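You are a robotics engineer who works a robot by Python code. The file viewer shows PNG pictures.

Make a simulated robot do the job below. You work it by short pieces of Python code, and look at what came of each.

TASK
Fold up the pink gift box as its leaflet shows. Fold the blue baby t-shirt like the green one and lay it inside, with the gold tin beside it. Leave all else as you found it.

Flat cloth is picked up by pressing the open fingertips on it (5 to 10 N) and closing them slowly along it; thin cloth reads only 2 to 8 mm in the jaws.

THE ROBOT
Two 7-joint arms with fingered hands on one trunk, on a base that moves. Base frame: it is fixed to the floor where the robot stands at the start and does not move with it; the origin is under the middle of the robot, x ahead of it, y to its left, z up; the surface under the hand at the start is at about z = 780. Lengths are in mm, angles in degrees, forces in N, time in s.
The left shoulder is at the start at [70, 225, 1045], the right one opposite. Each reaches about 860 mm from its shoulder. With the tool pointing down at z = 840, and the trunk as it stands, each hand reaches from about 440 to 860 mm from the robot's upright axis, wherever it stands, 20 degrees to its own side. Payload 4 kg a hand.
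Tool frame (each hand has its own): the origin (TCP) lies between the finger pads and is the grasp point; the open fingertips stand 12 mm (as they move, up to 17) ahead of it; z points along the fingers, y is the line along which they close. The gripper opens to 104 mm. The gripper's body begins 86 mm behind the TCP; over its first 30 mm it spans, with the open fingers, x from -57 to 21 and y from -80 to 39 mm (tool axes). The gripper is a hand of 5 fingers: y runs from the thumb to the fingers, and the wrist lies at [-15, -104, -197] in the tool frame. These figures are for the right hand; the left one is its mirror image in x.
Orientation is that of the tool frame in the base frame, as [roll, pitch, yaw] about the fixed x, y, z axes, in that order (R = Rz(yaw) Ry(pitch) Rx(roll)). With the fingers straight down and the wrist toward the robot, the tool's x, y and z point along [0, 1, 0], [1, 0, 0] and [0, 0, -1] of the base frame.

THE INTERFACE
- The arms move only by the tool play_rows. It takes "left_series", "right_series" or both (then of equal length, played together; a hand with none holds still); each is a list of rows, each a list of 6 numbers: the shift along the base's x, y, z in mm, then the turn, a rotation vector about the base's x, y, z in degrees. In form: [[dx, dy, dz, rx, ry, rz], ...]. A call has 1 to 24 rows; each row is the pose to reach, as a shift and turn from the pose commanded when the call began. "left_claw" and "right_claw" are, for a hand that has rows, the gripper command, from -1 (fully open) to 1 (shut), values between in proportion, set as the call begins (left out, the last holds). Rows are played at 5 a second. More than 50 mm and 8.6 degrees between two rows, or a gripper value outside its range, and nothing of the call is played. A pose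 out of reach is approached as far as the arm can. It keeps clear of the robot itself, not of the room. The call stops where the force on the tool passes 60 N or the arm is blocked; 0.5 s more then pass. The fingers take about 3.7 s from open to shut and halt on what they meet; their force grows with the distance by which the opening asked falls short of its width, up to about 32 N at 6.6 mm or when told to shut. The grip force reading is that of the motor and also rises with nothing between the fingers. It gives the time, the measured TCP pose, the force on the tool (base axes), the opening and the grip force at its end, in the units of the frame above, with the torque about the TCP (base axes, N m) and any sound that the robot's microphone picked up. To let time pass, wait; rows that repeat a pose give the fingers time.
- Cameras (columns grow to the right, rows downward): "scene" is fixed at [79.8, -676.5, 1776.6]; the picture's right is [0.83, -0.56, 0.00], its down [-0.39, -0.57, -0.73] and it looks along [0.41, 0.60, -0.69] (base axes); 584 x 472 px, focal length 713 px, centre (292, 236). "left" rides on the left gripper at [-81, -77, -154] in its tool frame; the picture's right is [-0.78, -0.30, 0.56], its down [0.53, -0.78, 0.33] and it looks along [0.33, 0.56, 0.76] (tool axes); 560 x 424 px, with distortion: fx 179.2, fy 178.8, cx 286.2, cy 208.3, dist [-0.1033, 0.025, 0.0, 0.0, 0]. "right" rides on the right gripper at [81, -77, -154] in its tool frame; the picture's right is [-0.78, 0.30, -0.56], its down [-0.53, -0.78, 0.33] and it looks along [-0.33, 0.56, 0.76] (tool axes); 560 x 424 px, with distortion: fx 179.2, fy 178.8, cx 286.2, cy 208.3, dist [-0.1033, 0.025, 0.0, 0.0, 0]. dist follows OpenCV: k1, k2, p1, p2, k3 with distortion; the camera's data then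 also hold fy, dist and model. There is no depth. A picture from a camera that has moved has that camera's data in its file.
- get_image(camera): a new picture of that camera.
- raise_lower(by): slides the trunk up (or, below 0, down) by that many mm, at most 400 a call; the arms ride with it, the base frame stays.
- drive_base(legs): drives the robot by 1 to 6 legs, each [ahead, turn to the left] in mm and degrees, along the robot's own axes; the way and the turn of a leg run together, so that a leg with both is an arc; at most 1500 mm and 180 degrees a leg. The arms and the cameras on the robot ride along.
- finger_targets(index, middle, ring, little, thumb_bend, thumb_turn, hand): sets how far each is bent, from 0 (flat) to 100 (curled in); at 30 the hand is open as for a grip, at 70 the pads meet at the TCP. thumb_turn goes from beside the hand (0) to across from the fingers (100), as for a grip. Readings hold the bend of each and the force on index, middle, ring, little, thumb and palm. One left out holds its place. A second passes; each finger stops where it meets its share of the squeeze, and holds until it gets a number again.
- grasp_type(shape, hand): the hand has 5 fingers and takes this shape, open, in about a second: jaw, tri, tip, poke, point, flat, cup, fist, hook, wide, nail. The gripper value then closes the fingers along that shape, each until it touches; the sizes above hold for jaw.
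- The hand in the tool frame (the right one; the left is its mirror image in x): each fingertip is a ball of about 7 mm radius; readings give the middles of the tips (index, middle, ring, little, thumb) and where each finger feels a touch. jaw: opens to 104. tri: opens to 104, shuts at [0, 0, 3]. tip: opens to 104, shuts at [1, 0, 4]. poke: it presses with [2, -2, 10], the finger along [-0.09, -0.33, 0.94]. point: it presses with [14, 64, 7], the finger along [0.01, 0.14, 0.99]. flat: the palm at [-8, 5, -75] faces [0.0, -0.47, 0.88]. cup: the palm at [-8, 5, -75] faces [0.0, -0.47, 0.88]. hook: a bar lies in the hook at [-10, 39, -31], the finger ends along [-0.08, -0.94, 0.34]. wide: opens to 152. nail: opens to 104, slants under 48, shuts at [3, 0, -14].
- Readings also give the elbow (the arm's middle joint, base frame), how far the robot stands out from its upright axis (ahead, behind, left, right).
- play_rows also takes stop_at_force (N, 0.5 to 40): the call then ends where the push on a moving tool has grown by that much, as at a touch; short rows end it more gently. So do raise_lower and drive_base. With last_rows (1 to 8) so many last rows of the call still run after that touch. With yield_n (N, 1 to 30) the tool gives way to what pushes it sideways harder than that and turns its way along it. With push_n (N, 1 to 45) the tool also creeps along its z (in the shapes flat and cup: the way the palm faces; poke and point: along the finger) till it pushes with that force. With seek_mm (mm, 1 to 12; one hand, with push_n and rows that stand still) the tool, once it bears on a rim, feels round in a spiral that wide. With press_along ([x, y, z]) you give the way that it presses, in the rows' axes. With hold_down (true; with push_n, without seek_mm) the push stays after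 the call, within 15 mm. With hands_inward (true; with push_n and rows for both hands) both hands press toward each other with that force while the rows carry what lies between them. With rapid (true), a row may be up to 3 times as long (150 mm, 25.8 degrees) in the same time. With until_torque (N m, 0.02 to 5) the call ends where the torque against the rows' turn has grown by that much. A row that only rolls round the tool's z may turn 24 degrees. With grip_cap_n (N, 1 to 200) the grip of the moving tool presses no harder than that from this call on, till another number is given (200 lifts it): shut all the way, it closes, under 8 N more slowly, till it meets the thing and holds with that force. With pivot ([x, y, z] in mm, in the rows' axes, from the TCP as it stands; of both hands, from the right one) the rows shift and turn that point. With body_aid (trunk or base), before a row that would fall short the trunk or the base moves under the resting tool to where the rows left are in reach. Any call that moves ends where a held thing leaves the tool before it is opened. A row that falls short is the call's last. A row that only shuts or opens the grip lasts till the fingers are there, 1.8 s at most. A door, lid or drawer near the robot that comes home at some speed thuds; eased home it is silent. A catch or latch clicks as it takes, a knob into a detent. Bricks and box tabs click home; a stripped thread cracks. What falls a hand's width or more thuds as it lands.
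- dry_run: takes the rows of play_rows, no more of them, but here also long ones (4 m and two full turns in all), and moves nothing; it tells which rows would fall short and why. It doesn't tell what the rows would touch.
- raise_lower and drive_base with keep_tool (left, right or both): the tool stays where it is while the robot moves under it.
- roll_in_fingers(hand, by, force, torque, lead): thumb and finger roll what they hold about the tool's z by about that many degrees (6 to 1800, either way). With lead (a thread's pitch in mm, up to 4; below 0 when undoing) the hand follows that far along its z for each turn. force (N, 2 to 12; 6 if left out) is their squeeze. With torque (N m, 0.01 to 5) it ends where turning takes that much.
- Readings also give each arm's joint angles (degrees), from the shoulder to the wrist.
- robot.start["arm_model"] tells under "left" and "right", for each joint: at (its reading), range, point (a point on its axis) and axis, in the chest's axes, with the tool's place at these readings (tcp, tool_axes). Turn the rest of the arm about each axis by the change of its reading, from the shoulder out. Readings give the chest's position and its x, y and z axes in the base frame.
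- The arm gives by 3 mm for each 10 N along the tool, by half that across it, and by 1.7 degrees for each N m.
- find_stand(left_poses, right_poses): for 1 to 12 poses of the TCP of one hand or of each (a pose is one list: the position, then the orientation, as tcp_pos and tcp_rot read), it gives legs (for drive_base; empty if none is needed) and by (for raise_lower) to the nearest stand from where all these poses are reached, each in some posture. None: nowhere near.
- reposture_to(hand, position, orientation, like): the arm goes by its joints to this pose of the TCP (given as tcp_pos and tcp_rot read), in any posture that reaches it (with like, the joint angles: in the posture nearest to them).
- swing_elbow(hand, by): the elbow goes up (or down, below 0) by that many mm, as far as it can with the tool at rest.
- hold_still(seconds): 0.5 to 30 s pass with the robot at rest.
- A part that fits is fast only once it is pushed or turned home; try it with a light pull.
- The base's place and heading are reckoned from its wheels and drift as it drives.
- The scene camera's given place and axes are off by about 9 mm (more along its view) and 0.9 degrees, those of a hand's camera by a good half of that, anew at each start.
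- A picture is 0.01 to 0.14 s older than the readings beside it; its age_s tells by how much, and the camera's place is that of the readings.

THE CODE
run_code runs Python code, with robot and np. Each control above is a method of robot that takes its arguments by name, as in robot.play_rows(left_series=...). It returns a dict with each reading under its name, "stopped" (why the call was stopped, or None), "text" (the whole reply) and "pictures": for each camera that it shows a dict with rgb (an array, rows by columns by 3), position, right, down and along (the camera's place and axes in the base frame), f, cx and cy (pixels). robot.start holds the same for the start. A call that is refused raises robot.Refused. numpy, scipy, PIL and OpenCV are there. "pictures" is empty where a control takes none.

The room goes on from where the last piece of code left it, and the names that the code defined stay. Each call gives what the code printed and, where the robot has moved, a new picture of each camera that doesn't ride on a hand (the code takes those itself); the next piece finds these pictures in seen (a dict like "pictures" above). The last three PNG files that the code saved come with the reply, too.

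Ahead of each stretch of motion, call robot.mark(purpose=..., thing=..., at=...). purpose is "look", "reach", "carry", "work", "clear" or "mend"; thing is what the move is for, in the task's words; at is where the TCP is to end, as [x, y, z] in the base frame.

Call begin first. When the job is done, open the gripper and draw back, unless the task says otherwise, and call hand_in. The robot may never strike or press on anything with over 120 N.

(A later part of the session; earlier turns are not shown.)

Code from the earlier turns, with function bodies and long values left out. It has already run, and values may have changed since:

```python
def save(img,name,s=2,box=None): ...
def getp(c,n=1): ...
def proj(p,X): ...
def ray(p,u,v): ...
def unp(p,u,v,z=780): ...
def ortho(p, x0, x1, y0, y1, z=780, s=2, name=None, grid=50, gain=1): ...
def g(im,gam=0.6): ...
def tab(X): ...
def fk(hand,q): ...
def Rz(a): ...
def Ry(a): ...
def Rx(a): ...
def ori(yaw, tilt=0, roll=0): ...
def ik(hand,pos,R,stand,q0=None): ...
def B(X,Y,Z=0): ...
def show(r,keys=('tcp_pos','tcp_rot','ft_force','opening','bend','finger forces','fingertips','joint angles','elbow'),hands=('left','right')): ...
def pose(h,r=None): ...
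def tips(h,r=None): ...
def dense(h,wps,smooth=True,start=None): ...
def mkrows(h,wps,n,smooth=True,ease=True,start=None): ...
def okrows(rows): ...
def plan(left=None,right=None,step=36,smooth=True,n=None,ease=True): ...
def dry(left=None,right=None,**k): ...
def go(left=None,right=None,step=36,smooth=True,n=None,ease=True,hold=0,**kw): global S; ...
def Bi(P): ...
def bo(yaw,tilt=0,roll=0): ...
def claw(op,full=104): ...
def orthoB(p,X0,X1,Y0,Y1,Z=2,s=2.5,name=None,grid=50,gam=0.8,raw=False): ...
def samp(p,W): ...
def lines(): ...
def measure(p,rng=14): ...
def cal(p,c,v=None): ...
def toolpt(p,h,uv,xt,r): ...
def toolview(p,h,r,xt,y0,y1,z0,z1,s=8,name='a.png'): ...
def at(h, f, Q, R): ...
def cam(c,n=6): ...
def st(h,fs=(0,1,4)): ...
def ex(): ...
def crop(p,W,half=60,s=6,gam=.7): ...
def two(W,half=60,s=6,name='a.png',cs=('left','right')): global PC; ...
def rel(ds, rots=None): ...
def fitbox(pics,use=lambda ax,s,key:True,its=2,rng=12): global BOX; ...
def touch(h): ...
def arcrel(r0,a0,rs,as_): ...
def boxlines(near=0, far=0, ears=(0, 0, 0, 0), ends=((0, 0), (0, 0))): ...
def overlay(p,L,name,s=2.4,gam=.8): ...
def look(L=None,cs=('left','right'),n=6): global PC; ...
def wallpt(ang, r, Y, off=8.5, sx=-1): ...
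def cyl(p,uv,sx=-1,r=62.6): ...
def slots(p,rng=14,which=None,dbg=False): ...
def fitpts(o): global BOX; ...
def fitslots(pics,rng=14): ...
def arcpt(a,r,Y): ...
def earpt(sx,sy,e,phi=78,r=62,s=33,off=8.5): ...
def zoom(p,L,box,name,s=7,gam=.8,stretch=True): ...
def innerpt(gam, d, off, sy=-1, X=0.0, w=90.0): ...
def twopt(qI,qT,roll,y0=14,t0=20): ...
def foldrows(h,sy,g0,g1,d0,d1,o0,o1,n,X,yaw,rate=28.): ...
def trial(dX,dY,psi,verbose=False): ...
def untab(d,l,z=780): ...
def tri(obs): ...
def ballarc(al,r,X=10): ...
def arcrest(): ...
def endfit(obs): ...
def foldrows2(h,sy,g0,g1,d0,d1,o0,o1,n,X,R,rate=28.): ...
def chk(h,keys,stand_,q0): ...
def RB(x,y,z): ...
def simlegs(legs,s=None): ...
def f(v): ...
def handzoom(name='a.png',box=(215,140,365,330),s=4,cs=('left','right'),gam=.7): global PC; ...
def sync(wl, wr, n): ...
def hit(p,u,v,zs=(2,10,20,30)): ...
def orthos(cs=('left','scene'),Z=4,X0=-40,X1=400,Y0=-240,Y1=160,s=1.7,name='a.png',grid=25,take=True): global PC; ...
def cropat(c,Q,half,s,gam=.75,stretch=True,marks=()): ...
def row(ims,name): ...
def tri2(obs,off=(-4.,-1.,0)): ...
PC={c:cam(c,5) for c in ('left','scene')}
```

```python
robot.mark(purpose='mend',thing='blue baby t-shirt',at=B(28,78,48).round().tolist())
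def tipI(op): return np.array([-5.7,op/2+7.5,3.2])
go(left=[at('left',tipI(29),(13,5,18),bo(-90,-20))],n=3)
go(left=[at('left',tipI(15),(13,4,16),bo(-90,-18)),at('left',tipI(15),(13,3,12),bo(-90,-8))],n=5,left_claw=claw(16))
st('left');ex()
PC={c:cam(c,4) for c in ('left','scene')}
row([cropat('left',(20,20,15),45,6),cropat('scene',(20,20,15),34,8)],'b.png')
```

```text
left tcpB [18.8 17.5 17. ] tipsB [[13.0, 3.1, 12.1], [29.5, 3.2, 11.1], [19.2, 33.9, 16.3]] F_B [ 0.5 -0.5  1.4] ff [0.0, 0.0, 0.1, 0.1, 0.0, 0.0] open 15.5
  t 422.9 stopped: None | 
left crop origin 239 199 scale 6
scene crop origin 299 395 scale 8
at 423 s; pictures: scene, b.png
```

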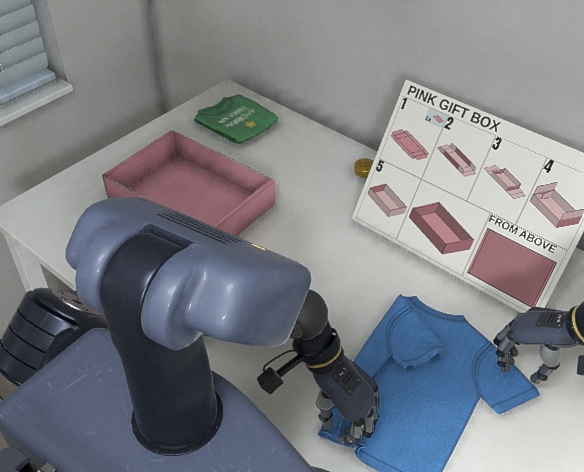

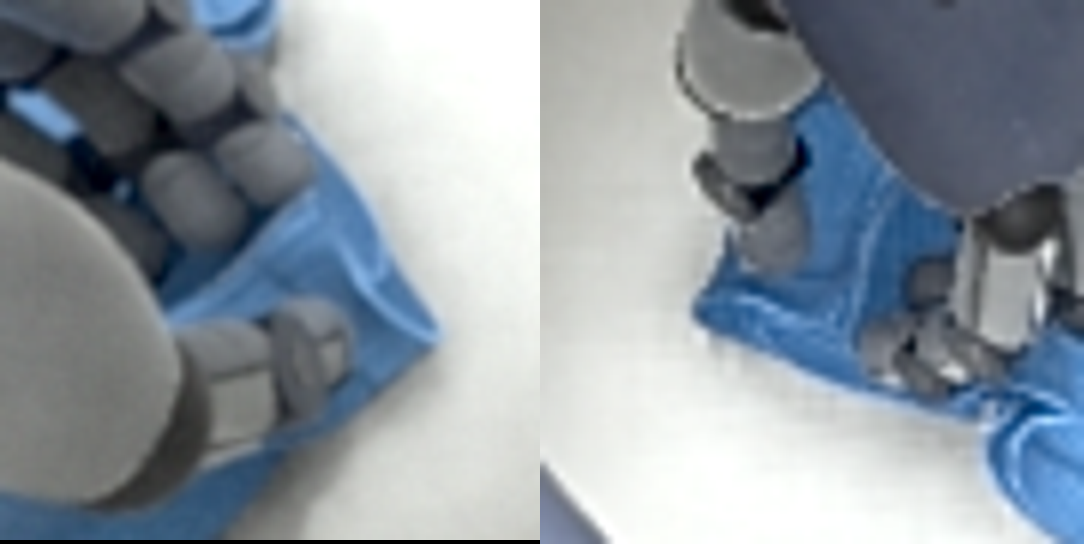

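```python
S=robot.play_rows(left_series=rel([[0,3.5,0],[0,7,0],[0,9.5,-.5],[0,11,-1],[0,12,-1],[0,12,-1]]),left_claw=1,grip_cap_n=20)
st('left');ex()
go(left=[(B(22,42,32),bo(-90,-4)),(B(27,64,46),bo(-90,3)),(B(29,82,48),bo(-90,6))],n=8)
st('left');ex()
orthos(cs=('scene','left'),X0=-30,X1=230,Y0=-160,Y1=130,s=2.6,name='a.png')
row([cropat('left',(25,55,20),54,5),cropat('scene',(25,55,20),45,6)],'b.png')
```

```text
left tcpB [18.6 29.  15.9] tipsB [[13.1, 24.7, 11.7], [29.7, 26.4, 10.3], [18.8, 38.9, 13.4]] F_B [-0.2  0.2  0.2] ff [0.0, 0.0, 0.1, 0.1, 0.0, 0.0] open 0.0
  t 424.6 stopped: None | 
left tcpB [29.2 82.2 47.4] tipsB [[27.5, 76.4, 44.0], [39.9, 78.1, 42.9], [29.9, 88.6, 42.1]] F_B [ 0.8  0.3 -0.4] ff [0.0, 0.0, 0.0, 0.1, 0.1, 0.1] open 0.0
  t 426.7 stopped: None | 
left crop origin 240 172 scale 5
scene crop origin 271 369 scale 6
at 427 s; pictures: scene, a.png, b.png
```

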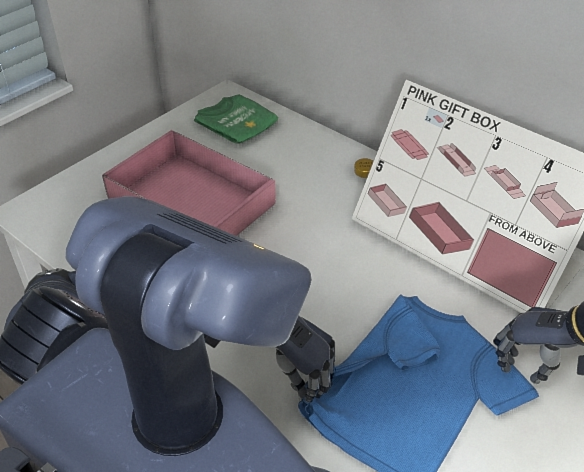

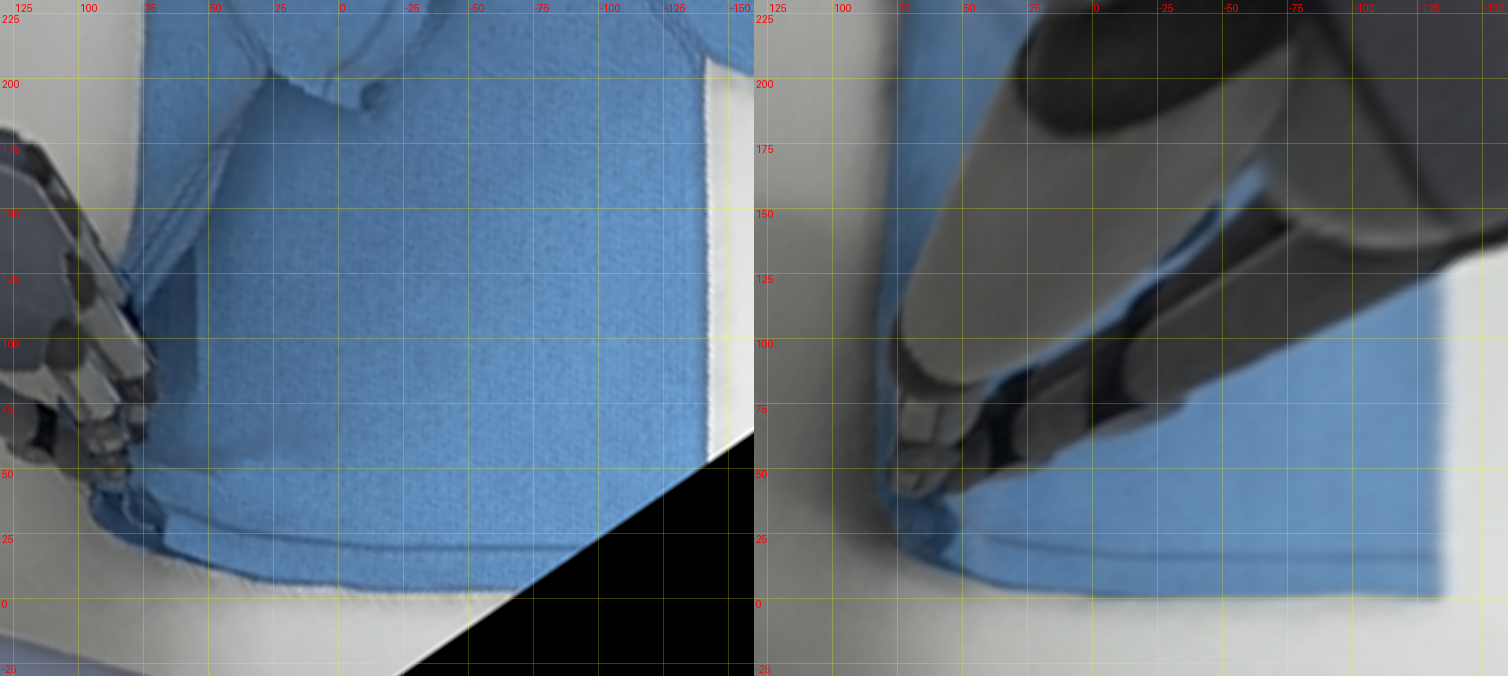

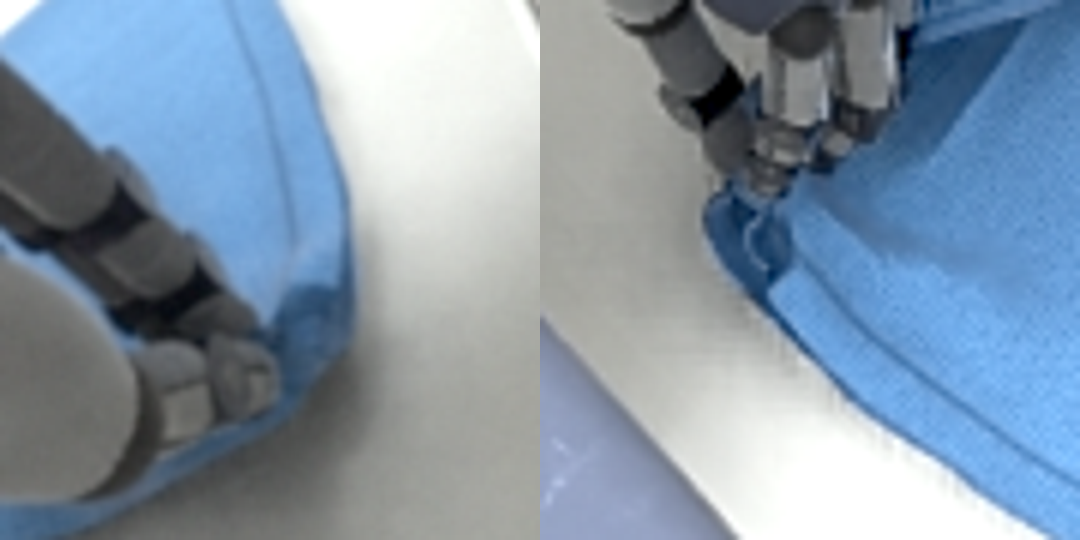

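```python
robot.mark(purpose='work',thing='blue baby t-shirt',at=B(19,38,22).round().tolist())
go(left=[(B(26,68,47),bo(-90,-2)),(B(23,54,41),bo(-90,-10)),(B(20,44,31),bo(-90,-16)),(B(19,39,23),bo(-90,-18))],n=8)
st('left');ex()
PC={c:cam(c,4) for c in ('left','scene')}
i1=[cropat('left',(20,40,15),54,5),cropat('scene',(20,40,15),45,6)]
S=robot.play_rows(left_series=rel([[0,0,0],[0,0,1],[0,0,2],[0,0,3],[0,0,3]]),left_claw=claw(16))
st('left');ex()
PC={c:cam(c,4) for c in ('left','scene')}
row(i1+[cropat('left',(20,40,15),54,5),cropat('scene',(20,40,15),45,6)],'b.png')
```

```text
left tcpB [18.6 39.1 22.9] tipsB [[16.5, 34.6, 16.9], [28.3, 36.9, 17.8], [19.3, 46.9, 20.6]] F_B [ 0.3  0.6 -0.1] ff [0.0, 0.0, 0.0, 0.1, 0.0, 0.0] open 0.0
  t 429.0 stopped: None | 
left crop origin 231 187 scale 5
scene crop origin 277 377 scale 6
left tcpB [18.3 38.5 26.2] tipsB [[12.0, 25.1, 18.1], [29.3, 24.8, 17.6], [18.3, 54.6, 27.7]] F_B [ 0.1  1.  -1.1] ff [0.1, 0.0, 0.1, 0.1, 0.0, 0.1] open 17.5
  t 430.8 stopped: None | 
left crop origin 233 188 scale 5
scene crop origin 277 377 scale 6
at 431 s; pictures: scene
```

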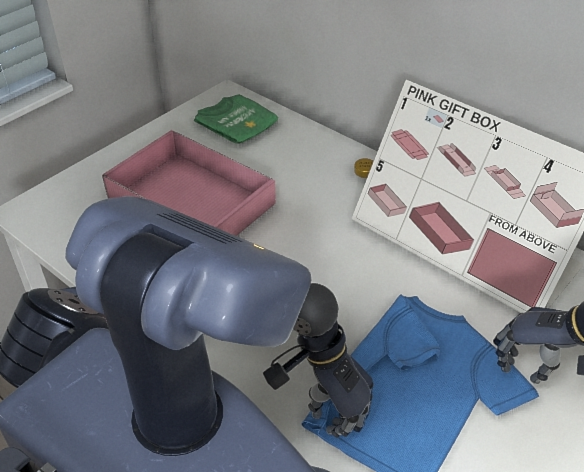

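```python
row(i1,'a.png')
row([cropat('left',(20,40,15),54,5),cropat('scene',(20,40,15),45,6)],'b.png')
orthos(cs=('scene','left'),X0=-30,X1=230,Y0=-160,Y1=130,s=2.6,name='c.png',take=False)
```

```text
left crop origin 233 188 scale 5
scene crop origin 277 377 scale 6
at 431 s; pictures: a.png, b.png, c.png
```

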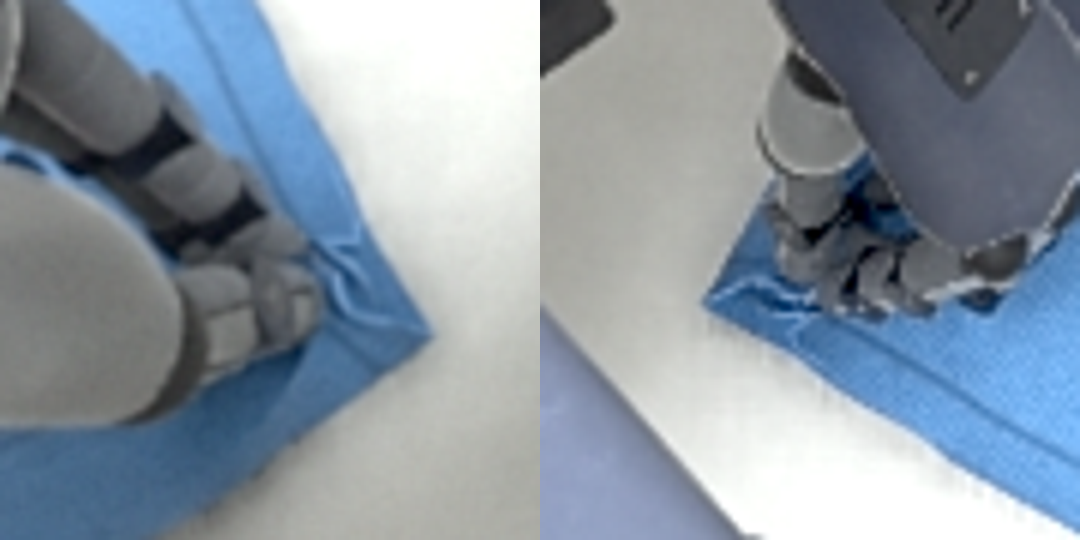

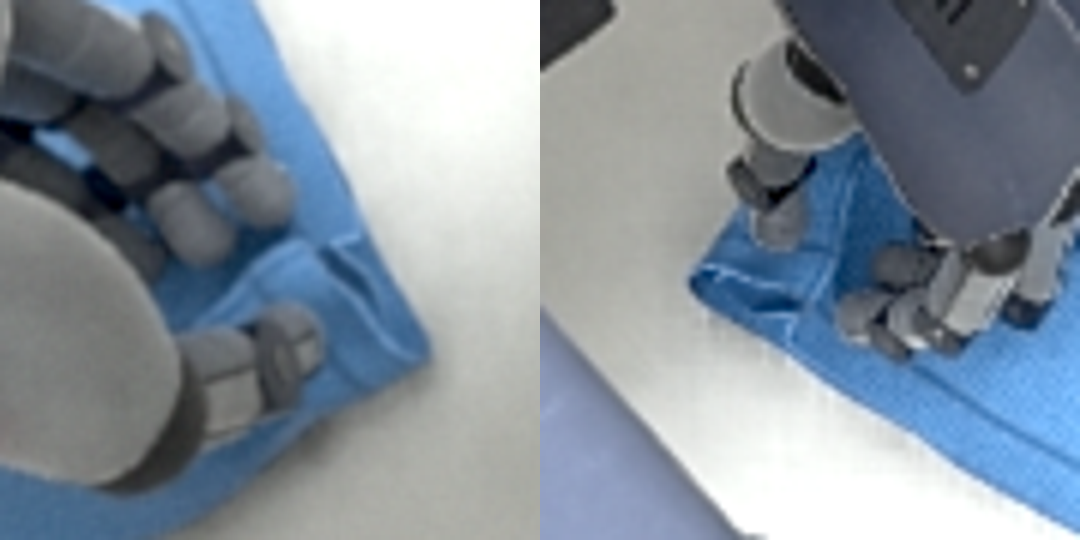

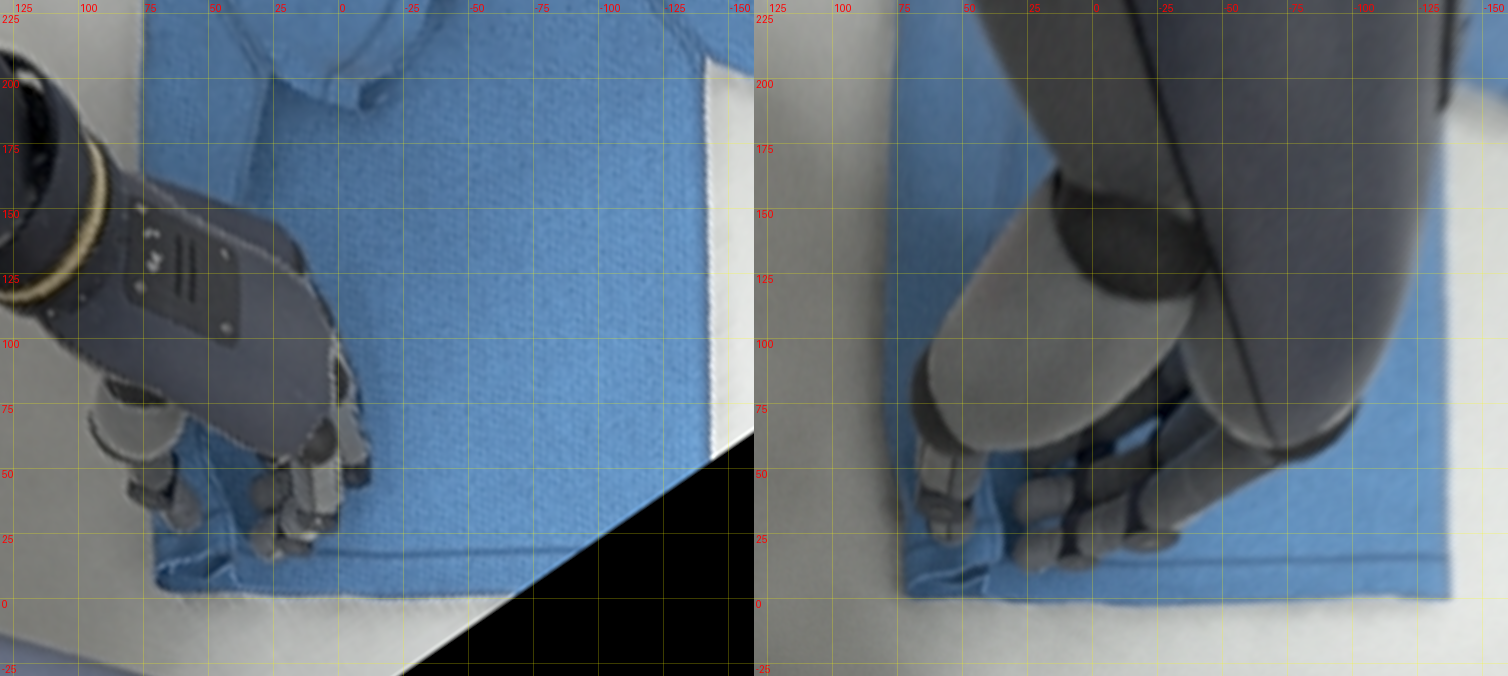

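```python
robot.mark(purpose='reach',thing='blue baby t-shirt',at=B(20,-116,19).round().tolist())
go(left=[(B(19,28,38),bo(-90,-14)),(B(20,-30,52),bo(-90,-6)),(B(20,-100,46),bo(-90,0)),(B(20,-116,34),bo(-90,0))],right=[(B(255,-185,34),bo(90))],n=9,left_claw=claw(21),right_claw=claw(23))
st('left');st('right');ex()
orthos(cs=('scene','left','right'),X0=-30,X1=380,Y0=-240,Y1=100,s=1.7,name='a.png')
orthos(cs=('left',),X0=-30,X1=100,Y0=-190,Y1=-60,s=5,name='b.png',take=False,grid=10)
orthos(cs=('right','scene'),X0=180,X1=320,Y0=-250,Y1=-120,s=5,name='c.png',take=False,grid=10)
```

```text
left tcpB [  19.9 -116.2   34.2] tipsB [[13.6, -132.9, 29.5], [31.1, -134.5, 30.3], [19.6, -97.6, 31.4]] F_B [-0.4  1.4  0.8] ff [0.0, 0.0, 0.1, 0.1, 0.0, 0.0] open 21.2
right tcpB [ 255.1 -184.8   34.9] tipsB [[248.1, -166.7, 31.2], [265.6, -167.3, 31.8], [255.0, -203.3, 31.4]] F_B [ 1.4 -0.6 -1.4] ff [0.0, 0.0, 0.1, 0.1, 0.1, 0.1] open 24.0
  t 433.1 stopped: None |
at 433 s; pictures: scene, a.png, b.png, c.png
```

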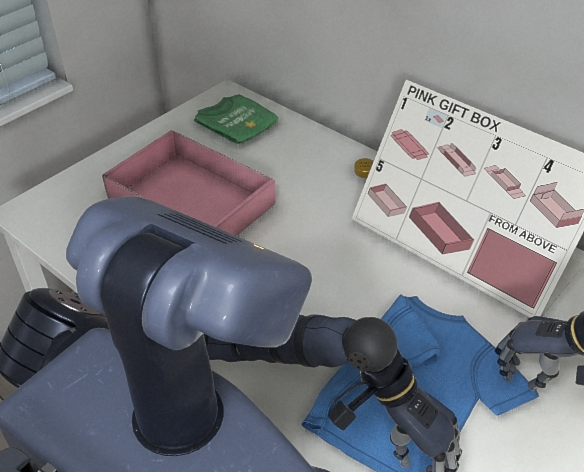

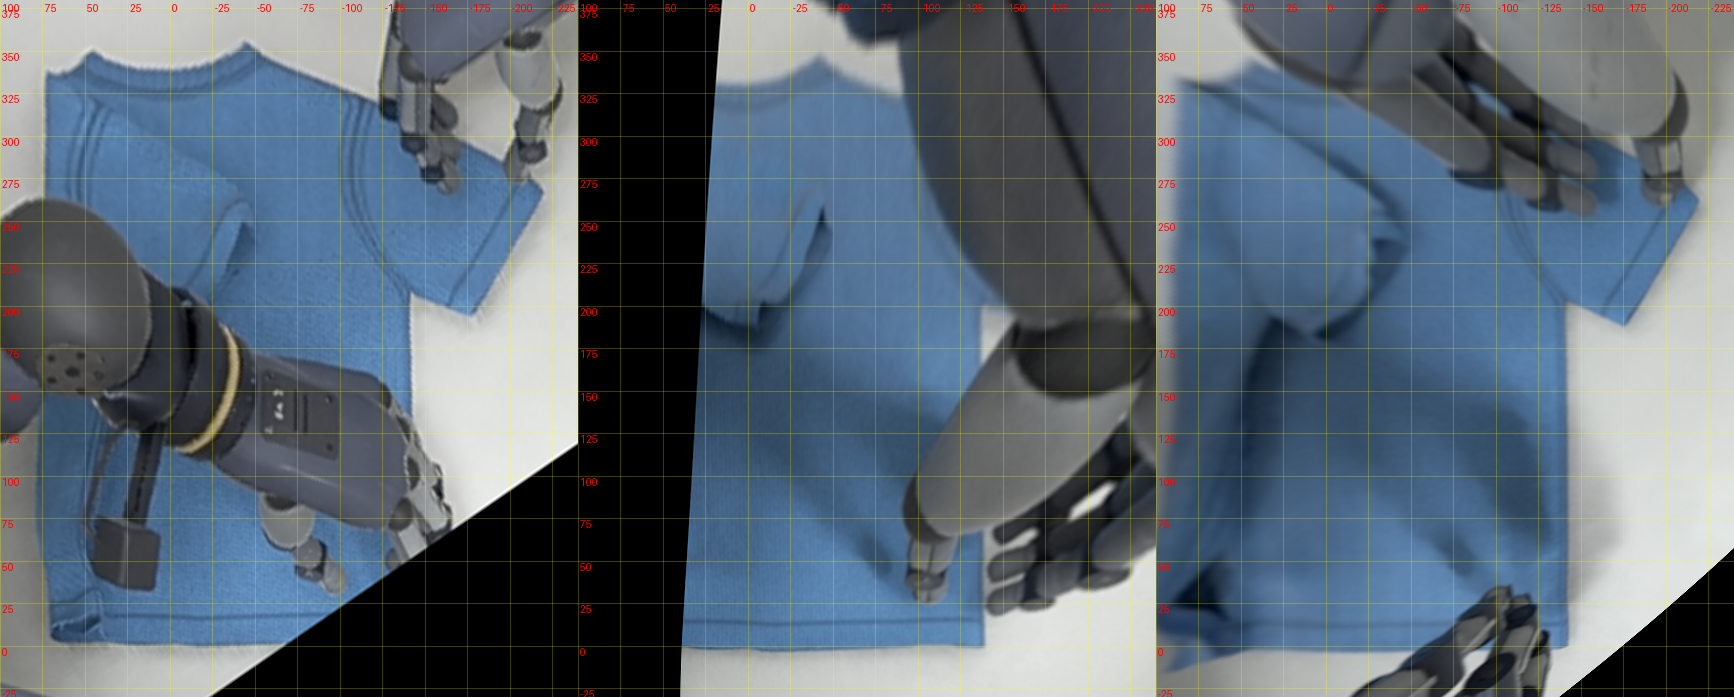

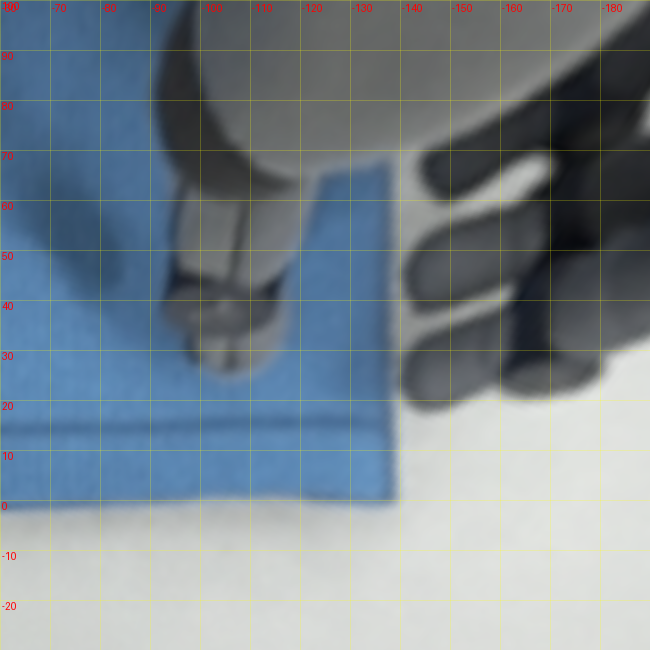

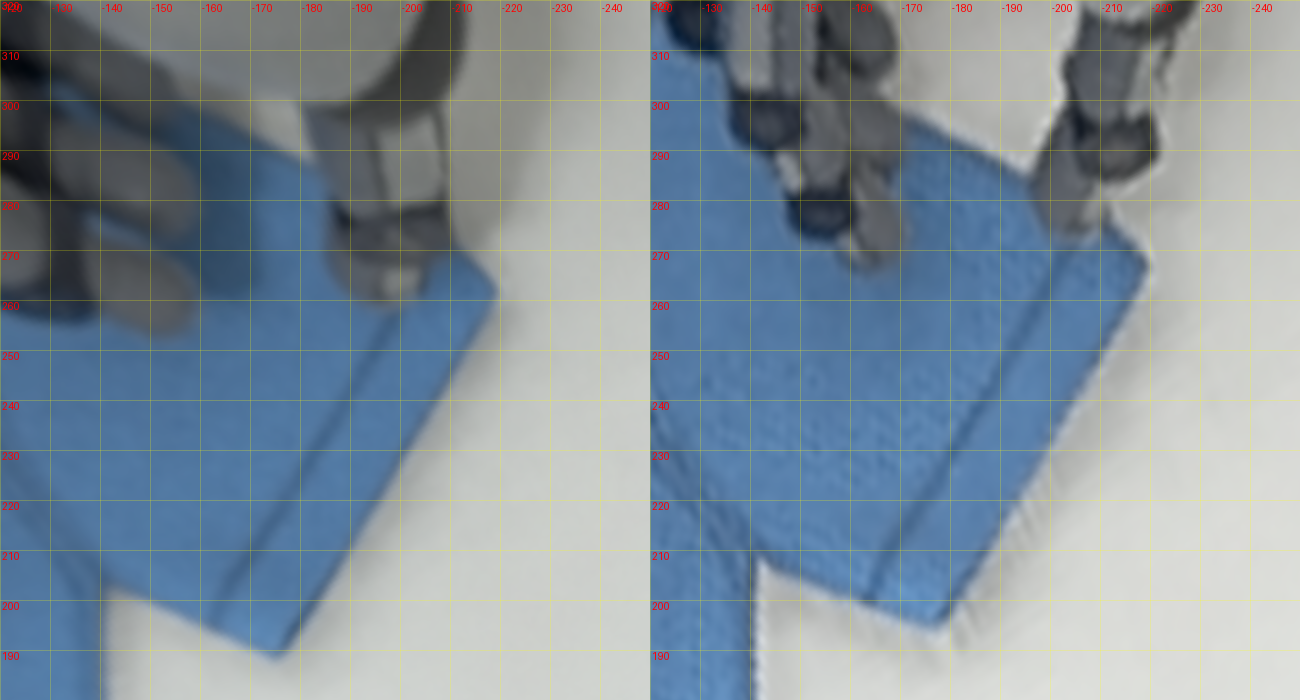

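```python
go(left=[(B(19,-116,17.5),bo(-90))],right=[(B(251,-187,17.5),bo(90))],n=3)
S=robot.play_rows(left_series=[[0]*6]*4,right_series=[[0]*6]*4,push_n=7)
st('left');st('right');ex()
f=np.array([.2,.42,.64,.84,1,1,1,1])
S=robot.play_rows(left_series=rel([[0,11.5*a,0] for a in f]),right_series=rel([[0,14*a,0] for a in f]),left_claw=1,right_claw=1,push_n=7,grip_cap_n=20)
st('left');st('right');ex()
PC={c:cam(c,4) for c in ('left','right','scene')}
row([cropat('left',(20,-105,15),54,5),cropat('right',(250,-175,15),54,5),cropat('scene',(250,-175,15),45,6)],'b.png')
```

```text
left tcpB [  18.9 -116.1   13.1] tipsB [[12.7, -132.8, 8.6], [30.2, -134.3, 9.4], [19.9, -98.0, 9.4]] F_B [ 0.4 -0.4  7.7] ff [0.1, 0.0, 0.1, 0.1, 0.0, 0.0] open 21.0
right tcpB [ 250.7 -186.9   13.6] tipsB [[243.8, -168.9, 9.7], [261.9, -168.5, 9.5], [251.0, -206.2, 9.8]] F_B [ 0.6 -2.4  8.4] ff [0.0, 0.1, 0.0, 0.0, 0.0, 0.2] open 20.8
  t 435.5 stopped: None | 
left tcpB [  18.6 -104.5   14.2] tipsB [[11.6, -104.8, 10.9], [30.1, -109.1, 9.8], [20.5, -100.0, 9.7]] F_B [-1.1  0.7  7.4] ff [0.0, 0.1, 0.1, 0.0, 0.0, 0.0] open 0.0
right tcpB [ 251.5 -173.1   13.9] tipsB [[241.5, -170.8, 9.2], [259.3, -170.0, 8.5], [250.3, -179.7, 9.6]] F_B [ 0.  -0.8  5.1] ff [0.0, 0.0, 0.0, 0.0, 0.1, 0.1] open 0.0
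  t 437.5 stopped: None | 
left crop origin 227 187 scale 5
right crop origin 233 191 scale 5
scene crop origin 465 341 scale 6
at 438 s; pictures: scene, b.png
```

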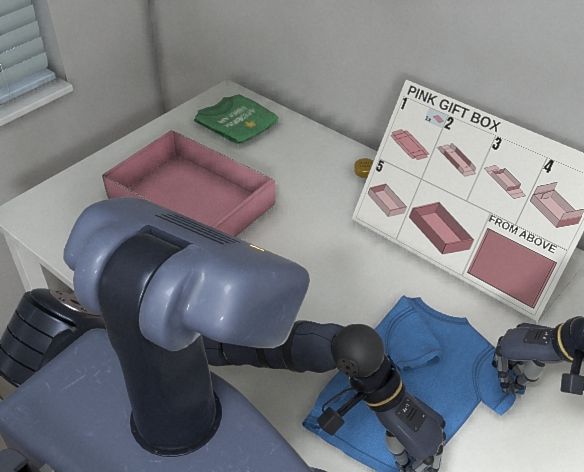

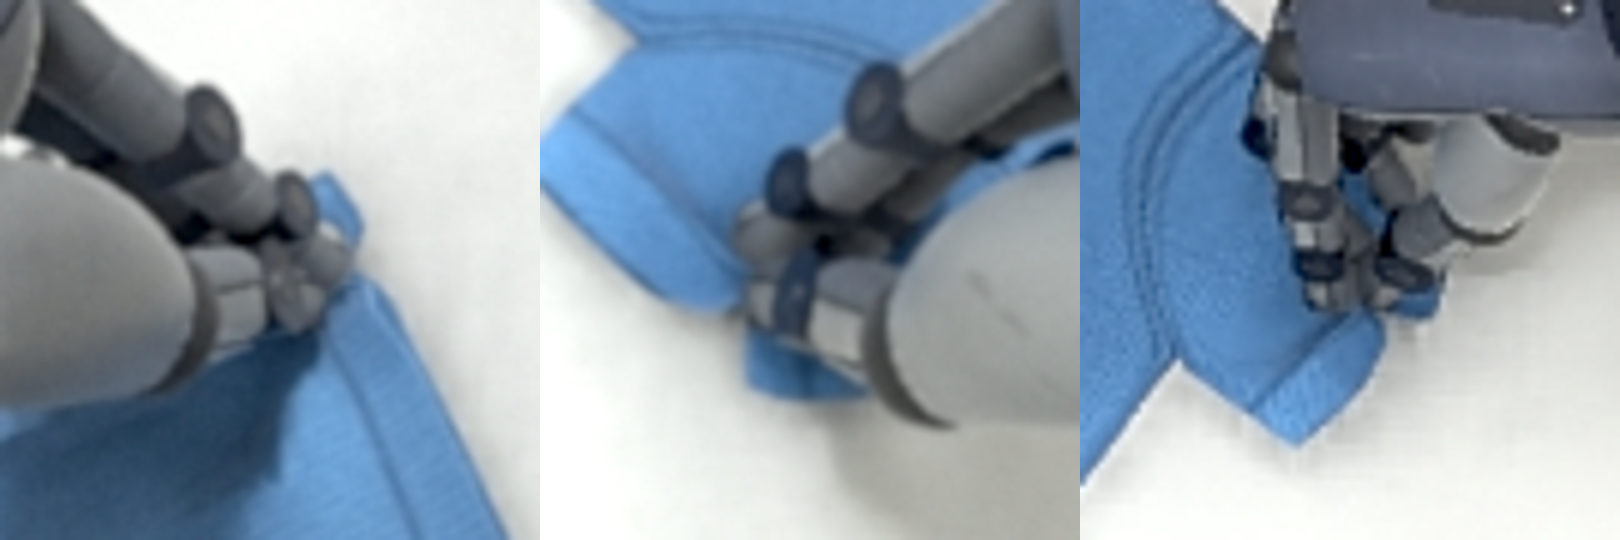

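```python
FY=-73
def arc(th,r,X,z0,k=1.7):
    c,s=np.cos(np.radians(th)),np.sin(np.radians(th)); q=(abs(c)**k+abs(s)**k)**(-1/k)
    return (X,FY-r*c*q,z0+(r+4-z0)*s*q)
wl=[(B(*arc(t,32,19,14)),bo(-90,tl_)) for t,tl_ in ((30,0),(60,3),(90,8))]
wr=[(B(*arc(t,100,251,14)),bo(90,tl_)) for t,tl_ in ((30,0),(60,-3),(90,-8))]
wl2=[(B(*arc(t,30,19,18)),bo(-90,tl_)) for t,tl_ in ((120,14),(150,20))]+[(B(19,-46,21),bo(-90,22))]
wr2=[(B(*arc(t,98,251,22)),bo(90,tl_)) for t,tl_ in ((120,-14),(150,-20))]+[(B(251,23,28),bo(90,-22))]
print(robot.dry_run(**sync(wl+wl2,wr+wr2,20))['text'][:600])
robot.mark(purpose='work',thing='blue baby t-shirt',at=B(251,23,28).round().tolist())
S=robot.play_rows(**sync(wl,wr,10))
st('left');st('right');ex()
PC={c:cam(c,4) for c in ('left','right','scene')}
row([cropat('left',(20,-80,25),68,4),cropat('right',(240,-80,60),90,3),cropat('scene',(150,-80,40),135,2)],'b.png')
```

```text
every row is in reach
left fingertips at the last pose, as now bent (base frame): [[488.0, -275.0, 795.0], [506.0, -274.0, 795.0], [520.0, -262.0, 797.0], [533.0, -254.0, 809.0], [495.0, -269.0, 792.0]]
right fingertips at the last pose, as now bent (base frame): [[675.0, -129.0, 799.0], [691.0, -122.0, 798.0], [711.0, -115.0, 803.0], [722.0, -104.0, 814.0], [686.0, -132.0, 802.0]]
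left tcpB [ 20.4 -72.5  32.1] tipsB [[13.3, -73.1, 28.8], [31.1, -77.4, 28.1], [21.9, -76.5, 30.3]] F_B [-0.8 -0.6  0.2] ff [0.0, 0.0, 0.1, 0.0, 0.1, 0.0] open 0.0
right tcpB [250.6 -72.5  99.5] tipsB [[240.5, -70.8, 94.7], [258.3, -70.2, 93.6], [249.3, -79.6, 96.2]] F_B [-0.5 -2.5  0.6] ff [0.0, 0.0, 0.1, 0.1, 0.0, 0.1] open 0.0
  t 440.2 stopped: None | 
left crop origin 217 169 scale 4
right crop origin 171 157 scale 3
scene crop origin 296 257 scale 2
at 441 s; pictures: scene, b.png
```

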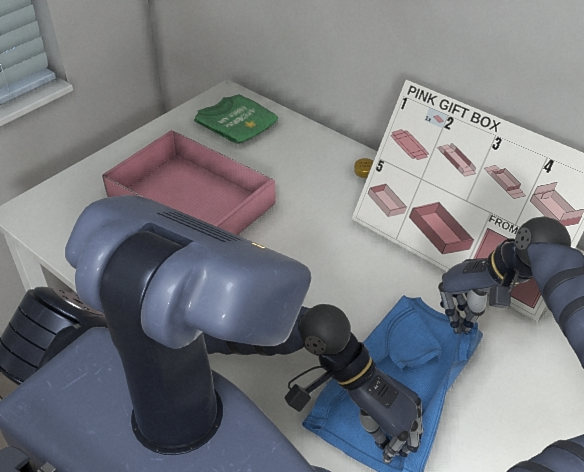

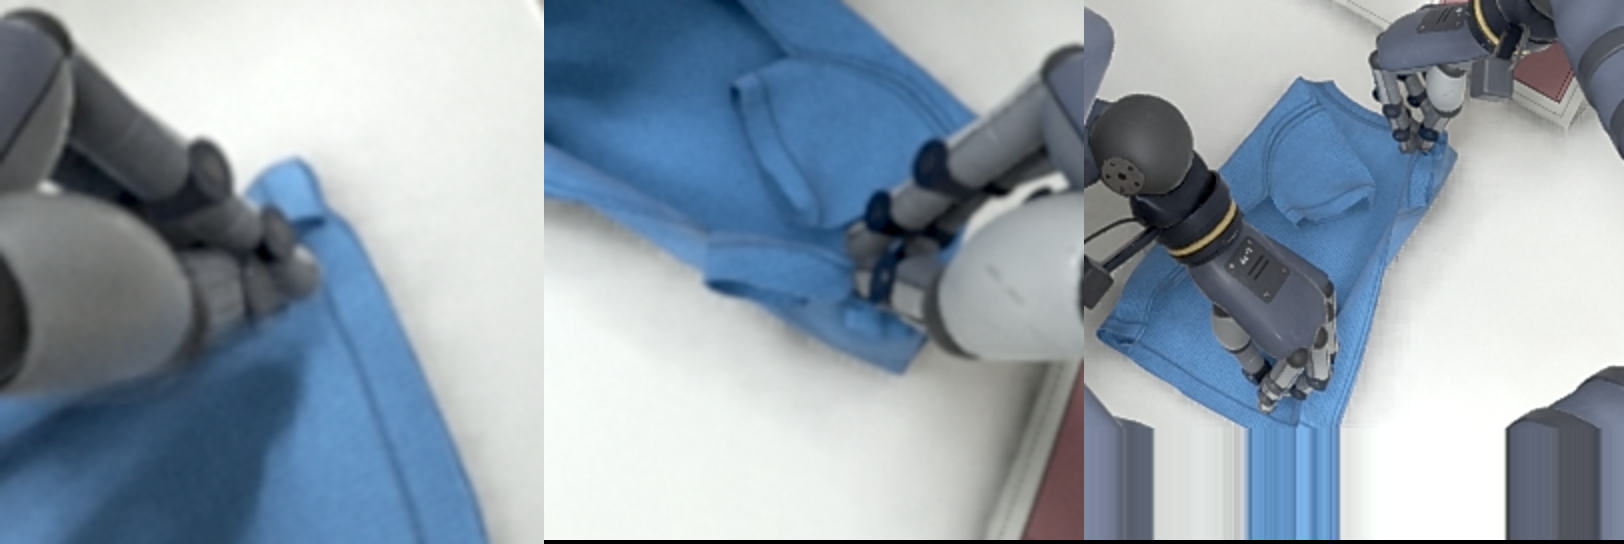

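```python
orthos(cs=('scene','left','right'),X0=-30,X1=380,Y0=-200,Y1=100,s=1.8,name='a.png',take=False)
orthos(cs=('left','scene'),X0=-30,X1=130,Y0=-170,Y1=-30,s=5,name='b.png',take=False,grid=10)
```

```text
at 441 s; pictures: a.png, b.png
```

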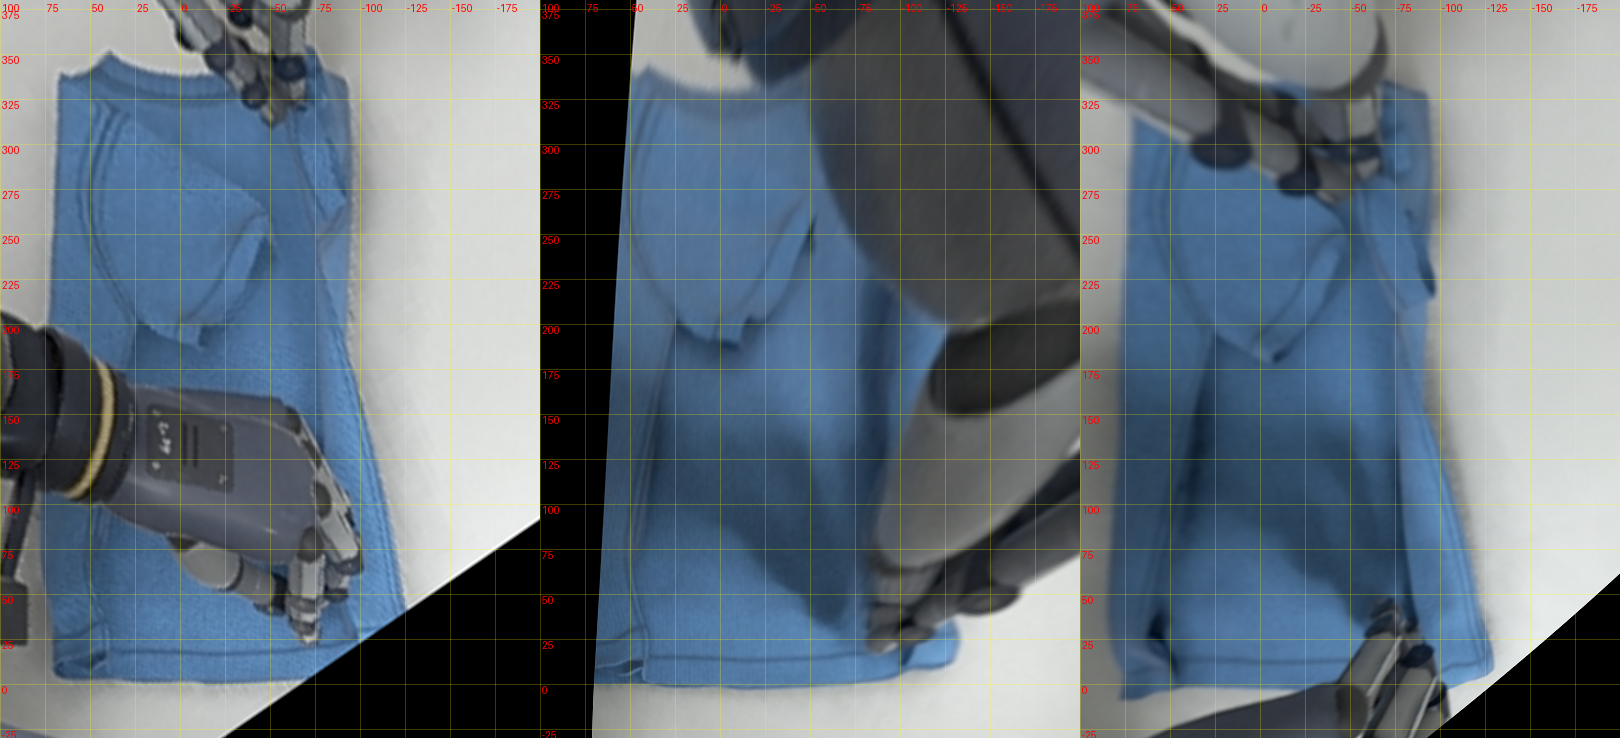

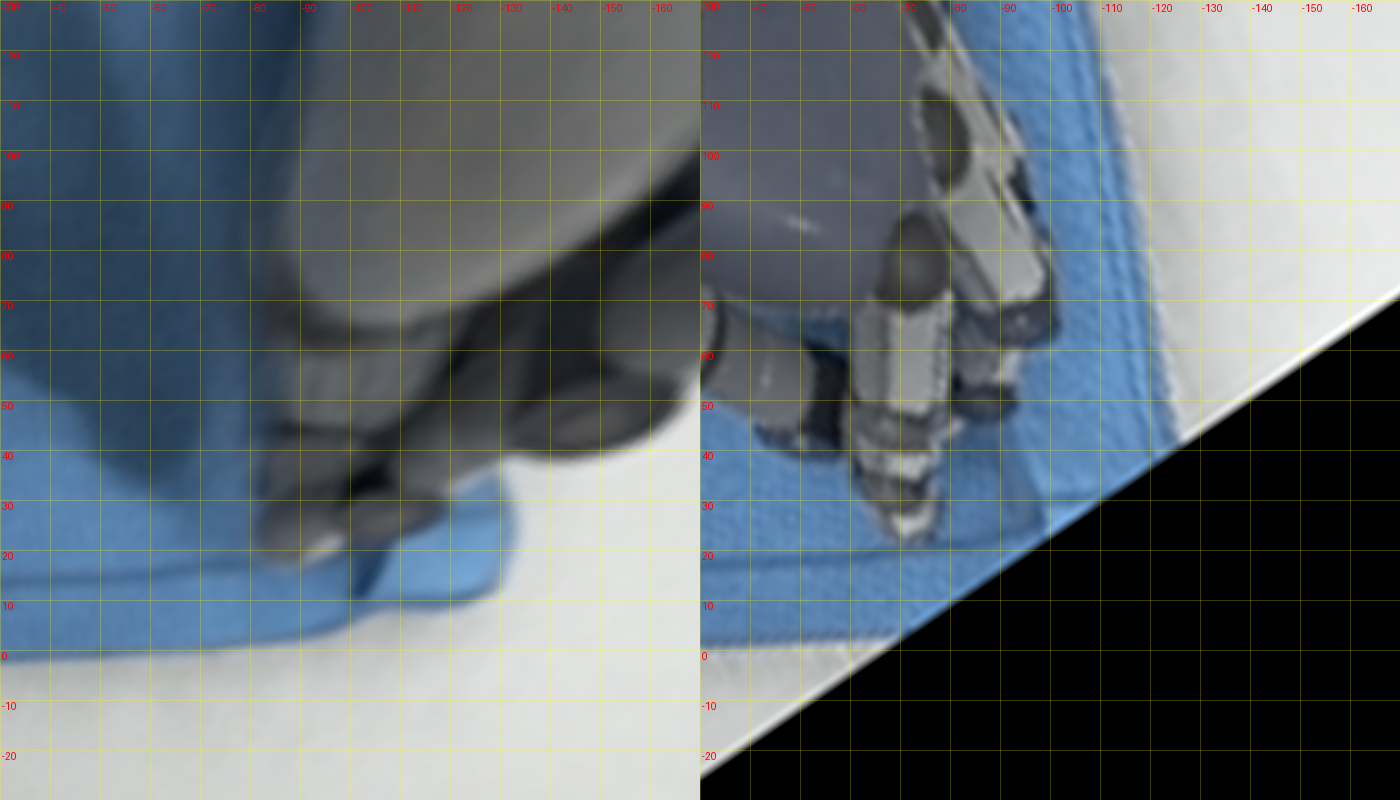

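```python
PC={c:cam(c,8) for c in ('left','right','scene')}
orthos(cs=('left','right','scene'),X0=-30,X1=90,Y0=-160,Y1=-60,s=6,name='b.png',take=False,grid=10)
for c in PC: print(c,Bi(PC[c]['position']).round())
```

```text
left [-61.  23. 169.]
right [ 171. -125.  255.]
scene [-508. -274.  993.]
at 441 s; pictures: b.png
```

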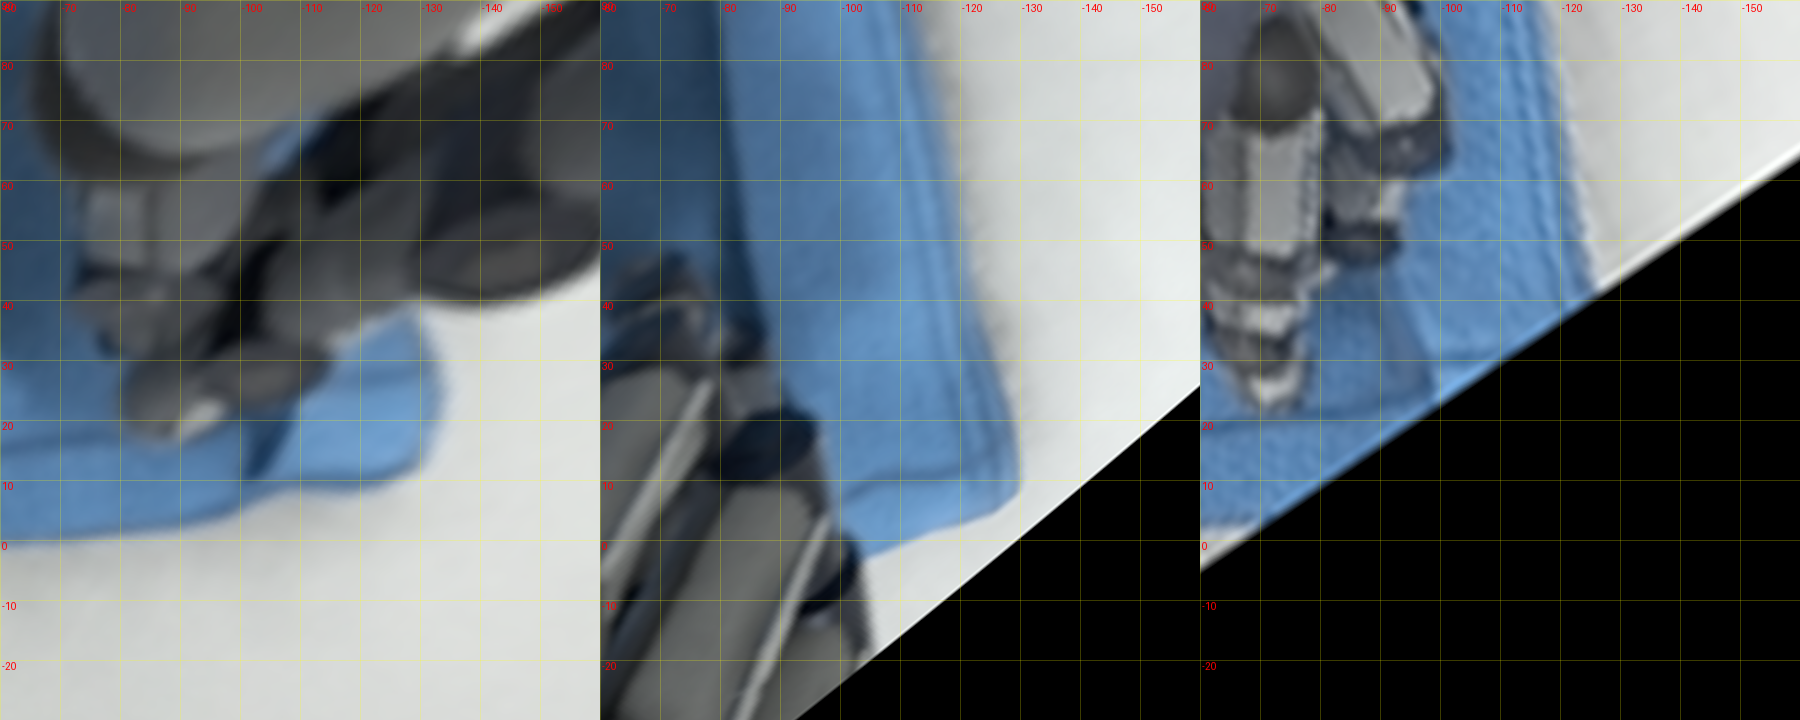

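```python
S=robot.play_rows(**sync([(B(24,-82,52),bo(-90,4)),(B(30,-112,56),bo(-90,-4)),(B(34,-128,50),bo(-90,-10))],[(B(251,-64,111),bo(90,-10)),(B(251,-32,103),bo(90,-14)),(B(251,0,80),bo(90,-18))],8),left_claw=claw(30))
st('left');st('right');ex()
PC={c:cam(c,6) for c in ('left','right','scene')}
orthos(cs=('scene','left','right'),X0=-30,X1=380,Y0=-200,Y1=100,s=1.8,name='a.png',take=False)
row([cropat('left',(40,-105,15),68,4),cropat('right',(80,-100,20),68,4),cropat('scene',(130,-80,20),68,4)],'b.png')
```

```text
left tcpB [  33.6 -128.3   50.3] tipsB [[27.7, -149.2, 41.9], [44.7, -149.4, 42.2], [34.0, -105.7, 52.2]] F_B [-0.9  1.4 -1. ] ff [0.0, 0.0, 0.0, 0.1, 0.1, 0.1] open 32.0
right tcpB [250.4  -0.4  79.4] tipsB [[240.3, 0.3, 74.4], [258.1, 0.8, 73.2], [249.7, -6.8, 78.4]] F_B [ 0.7 -2.2  0.3] ff [0.0, 0.0, 0.0, 0.0, 0.1, 0.0] open 0.0
  t 443.5 stopped: None | 
left crop origin 233 194 scale 4
right crop origin -1 175 scale 4
scene crop origin 356 340 scale 4
at 444 s; pictures: scene, a.png, b.png
```

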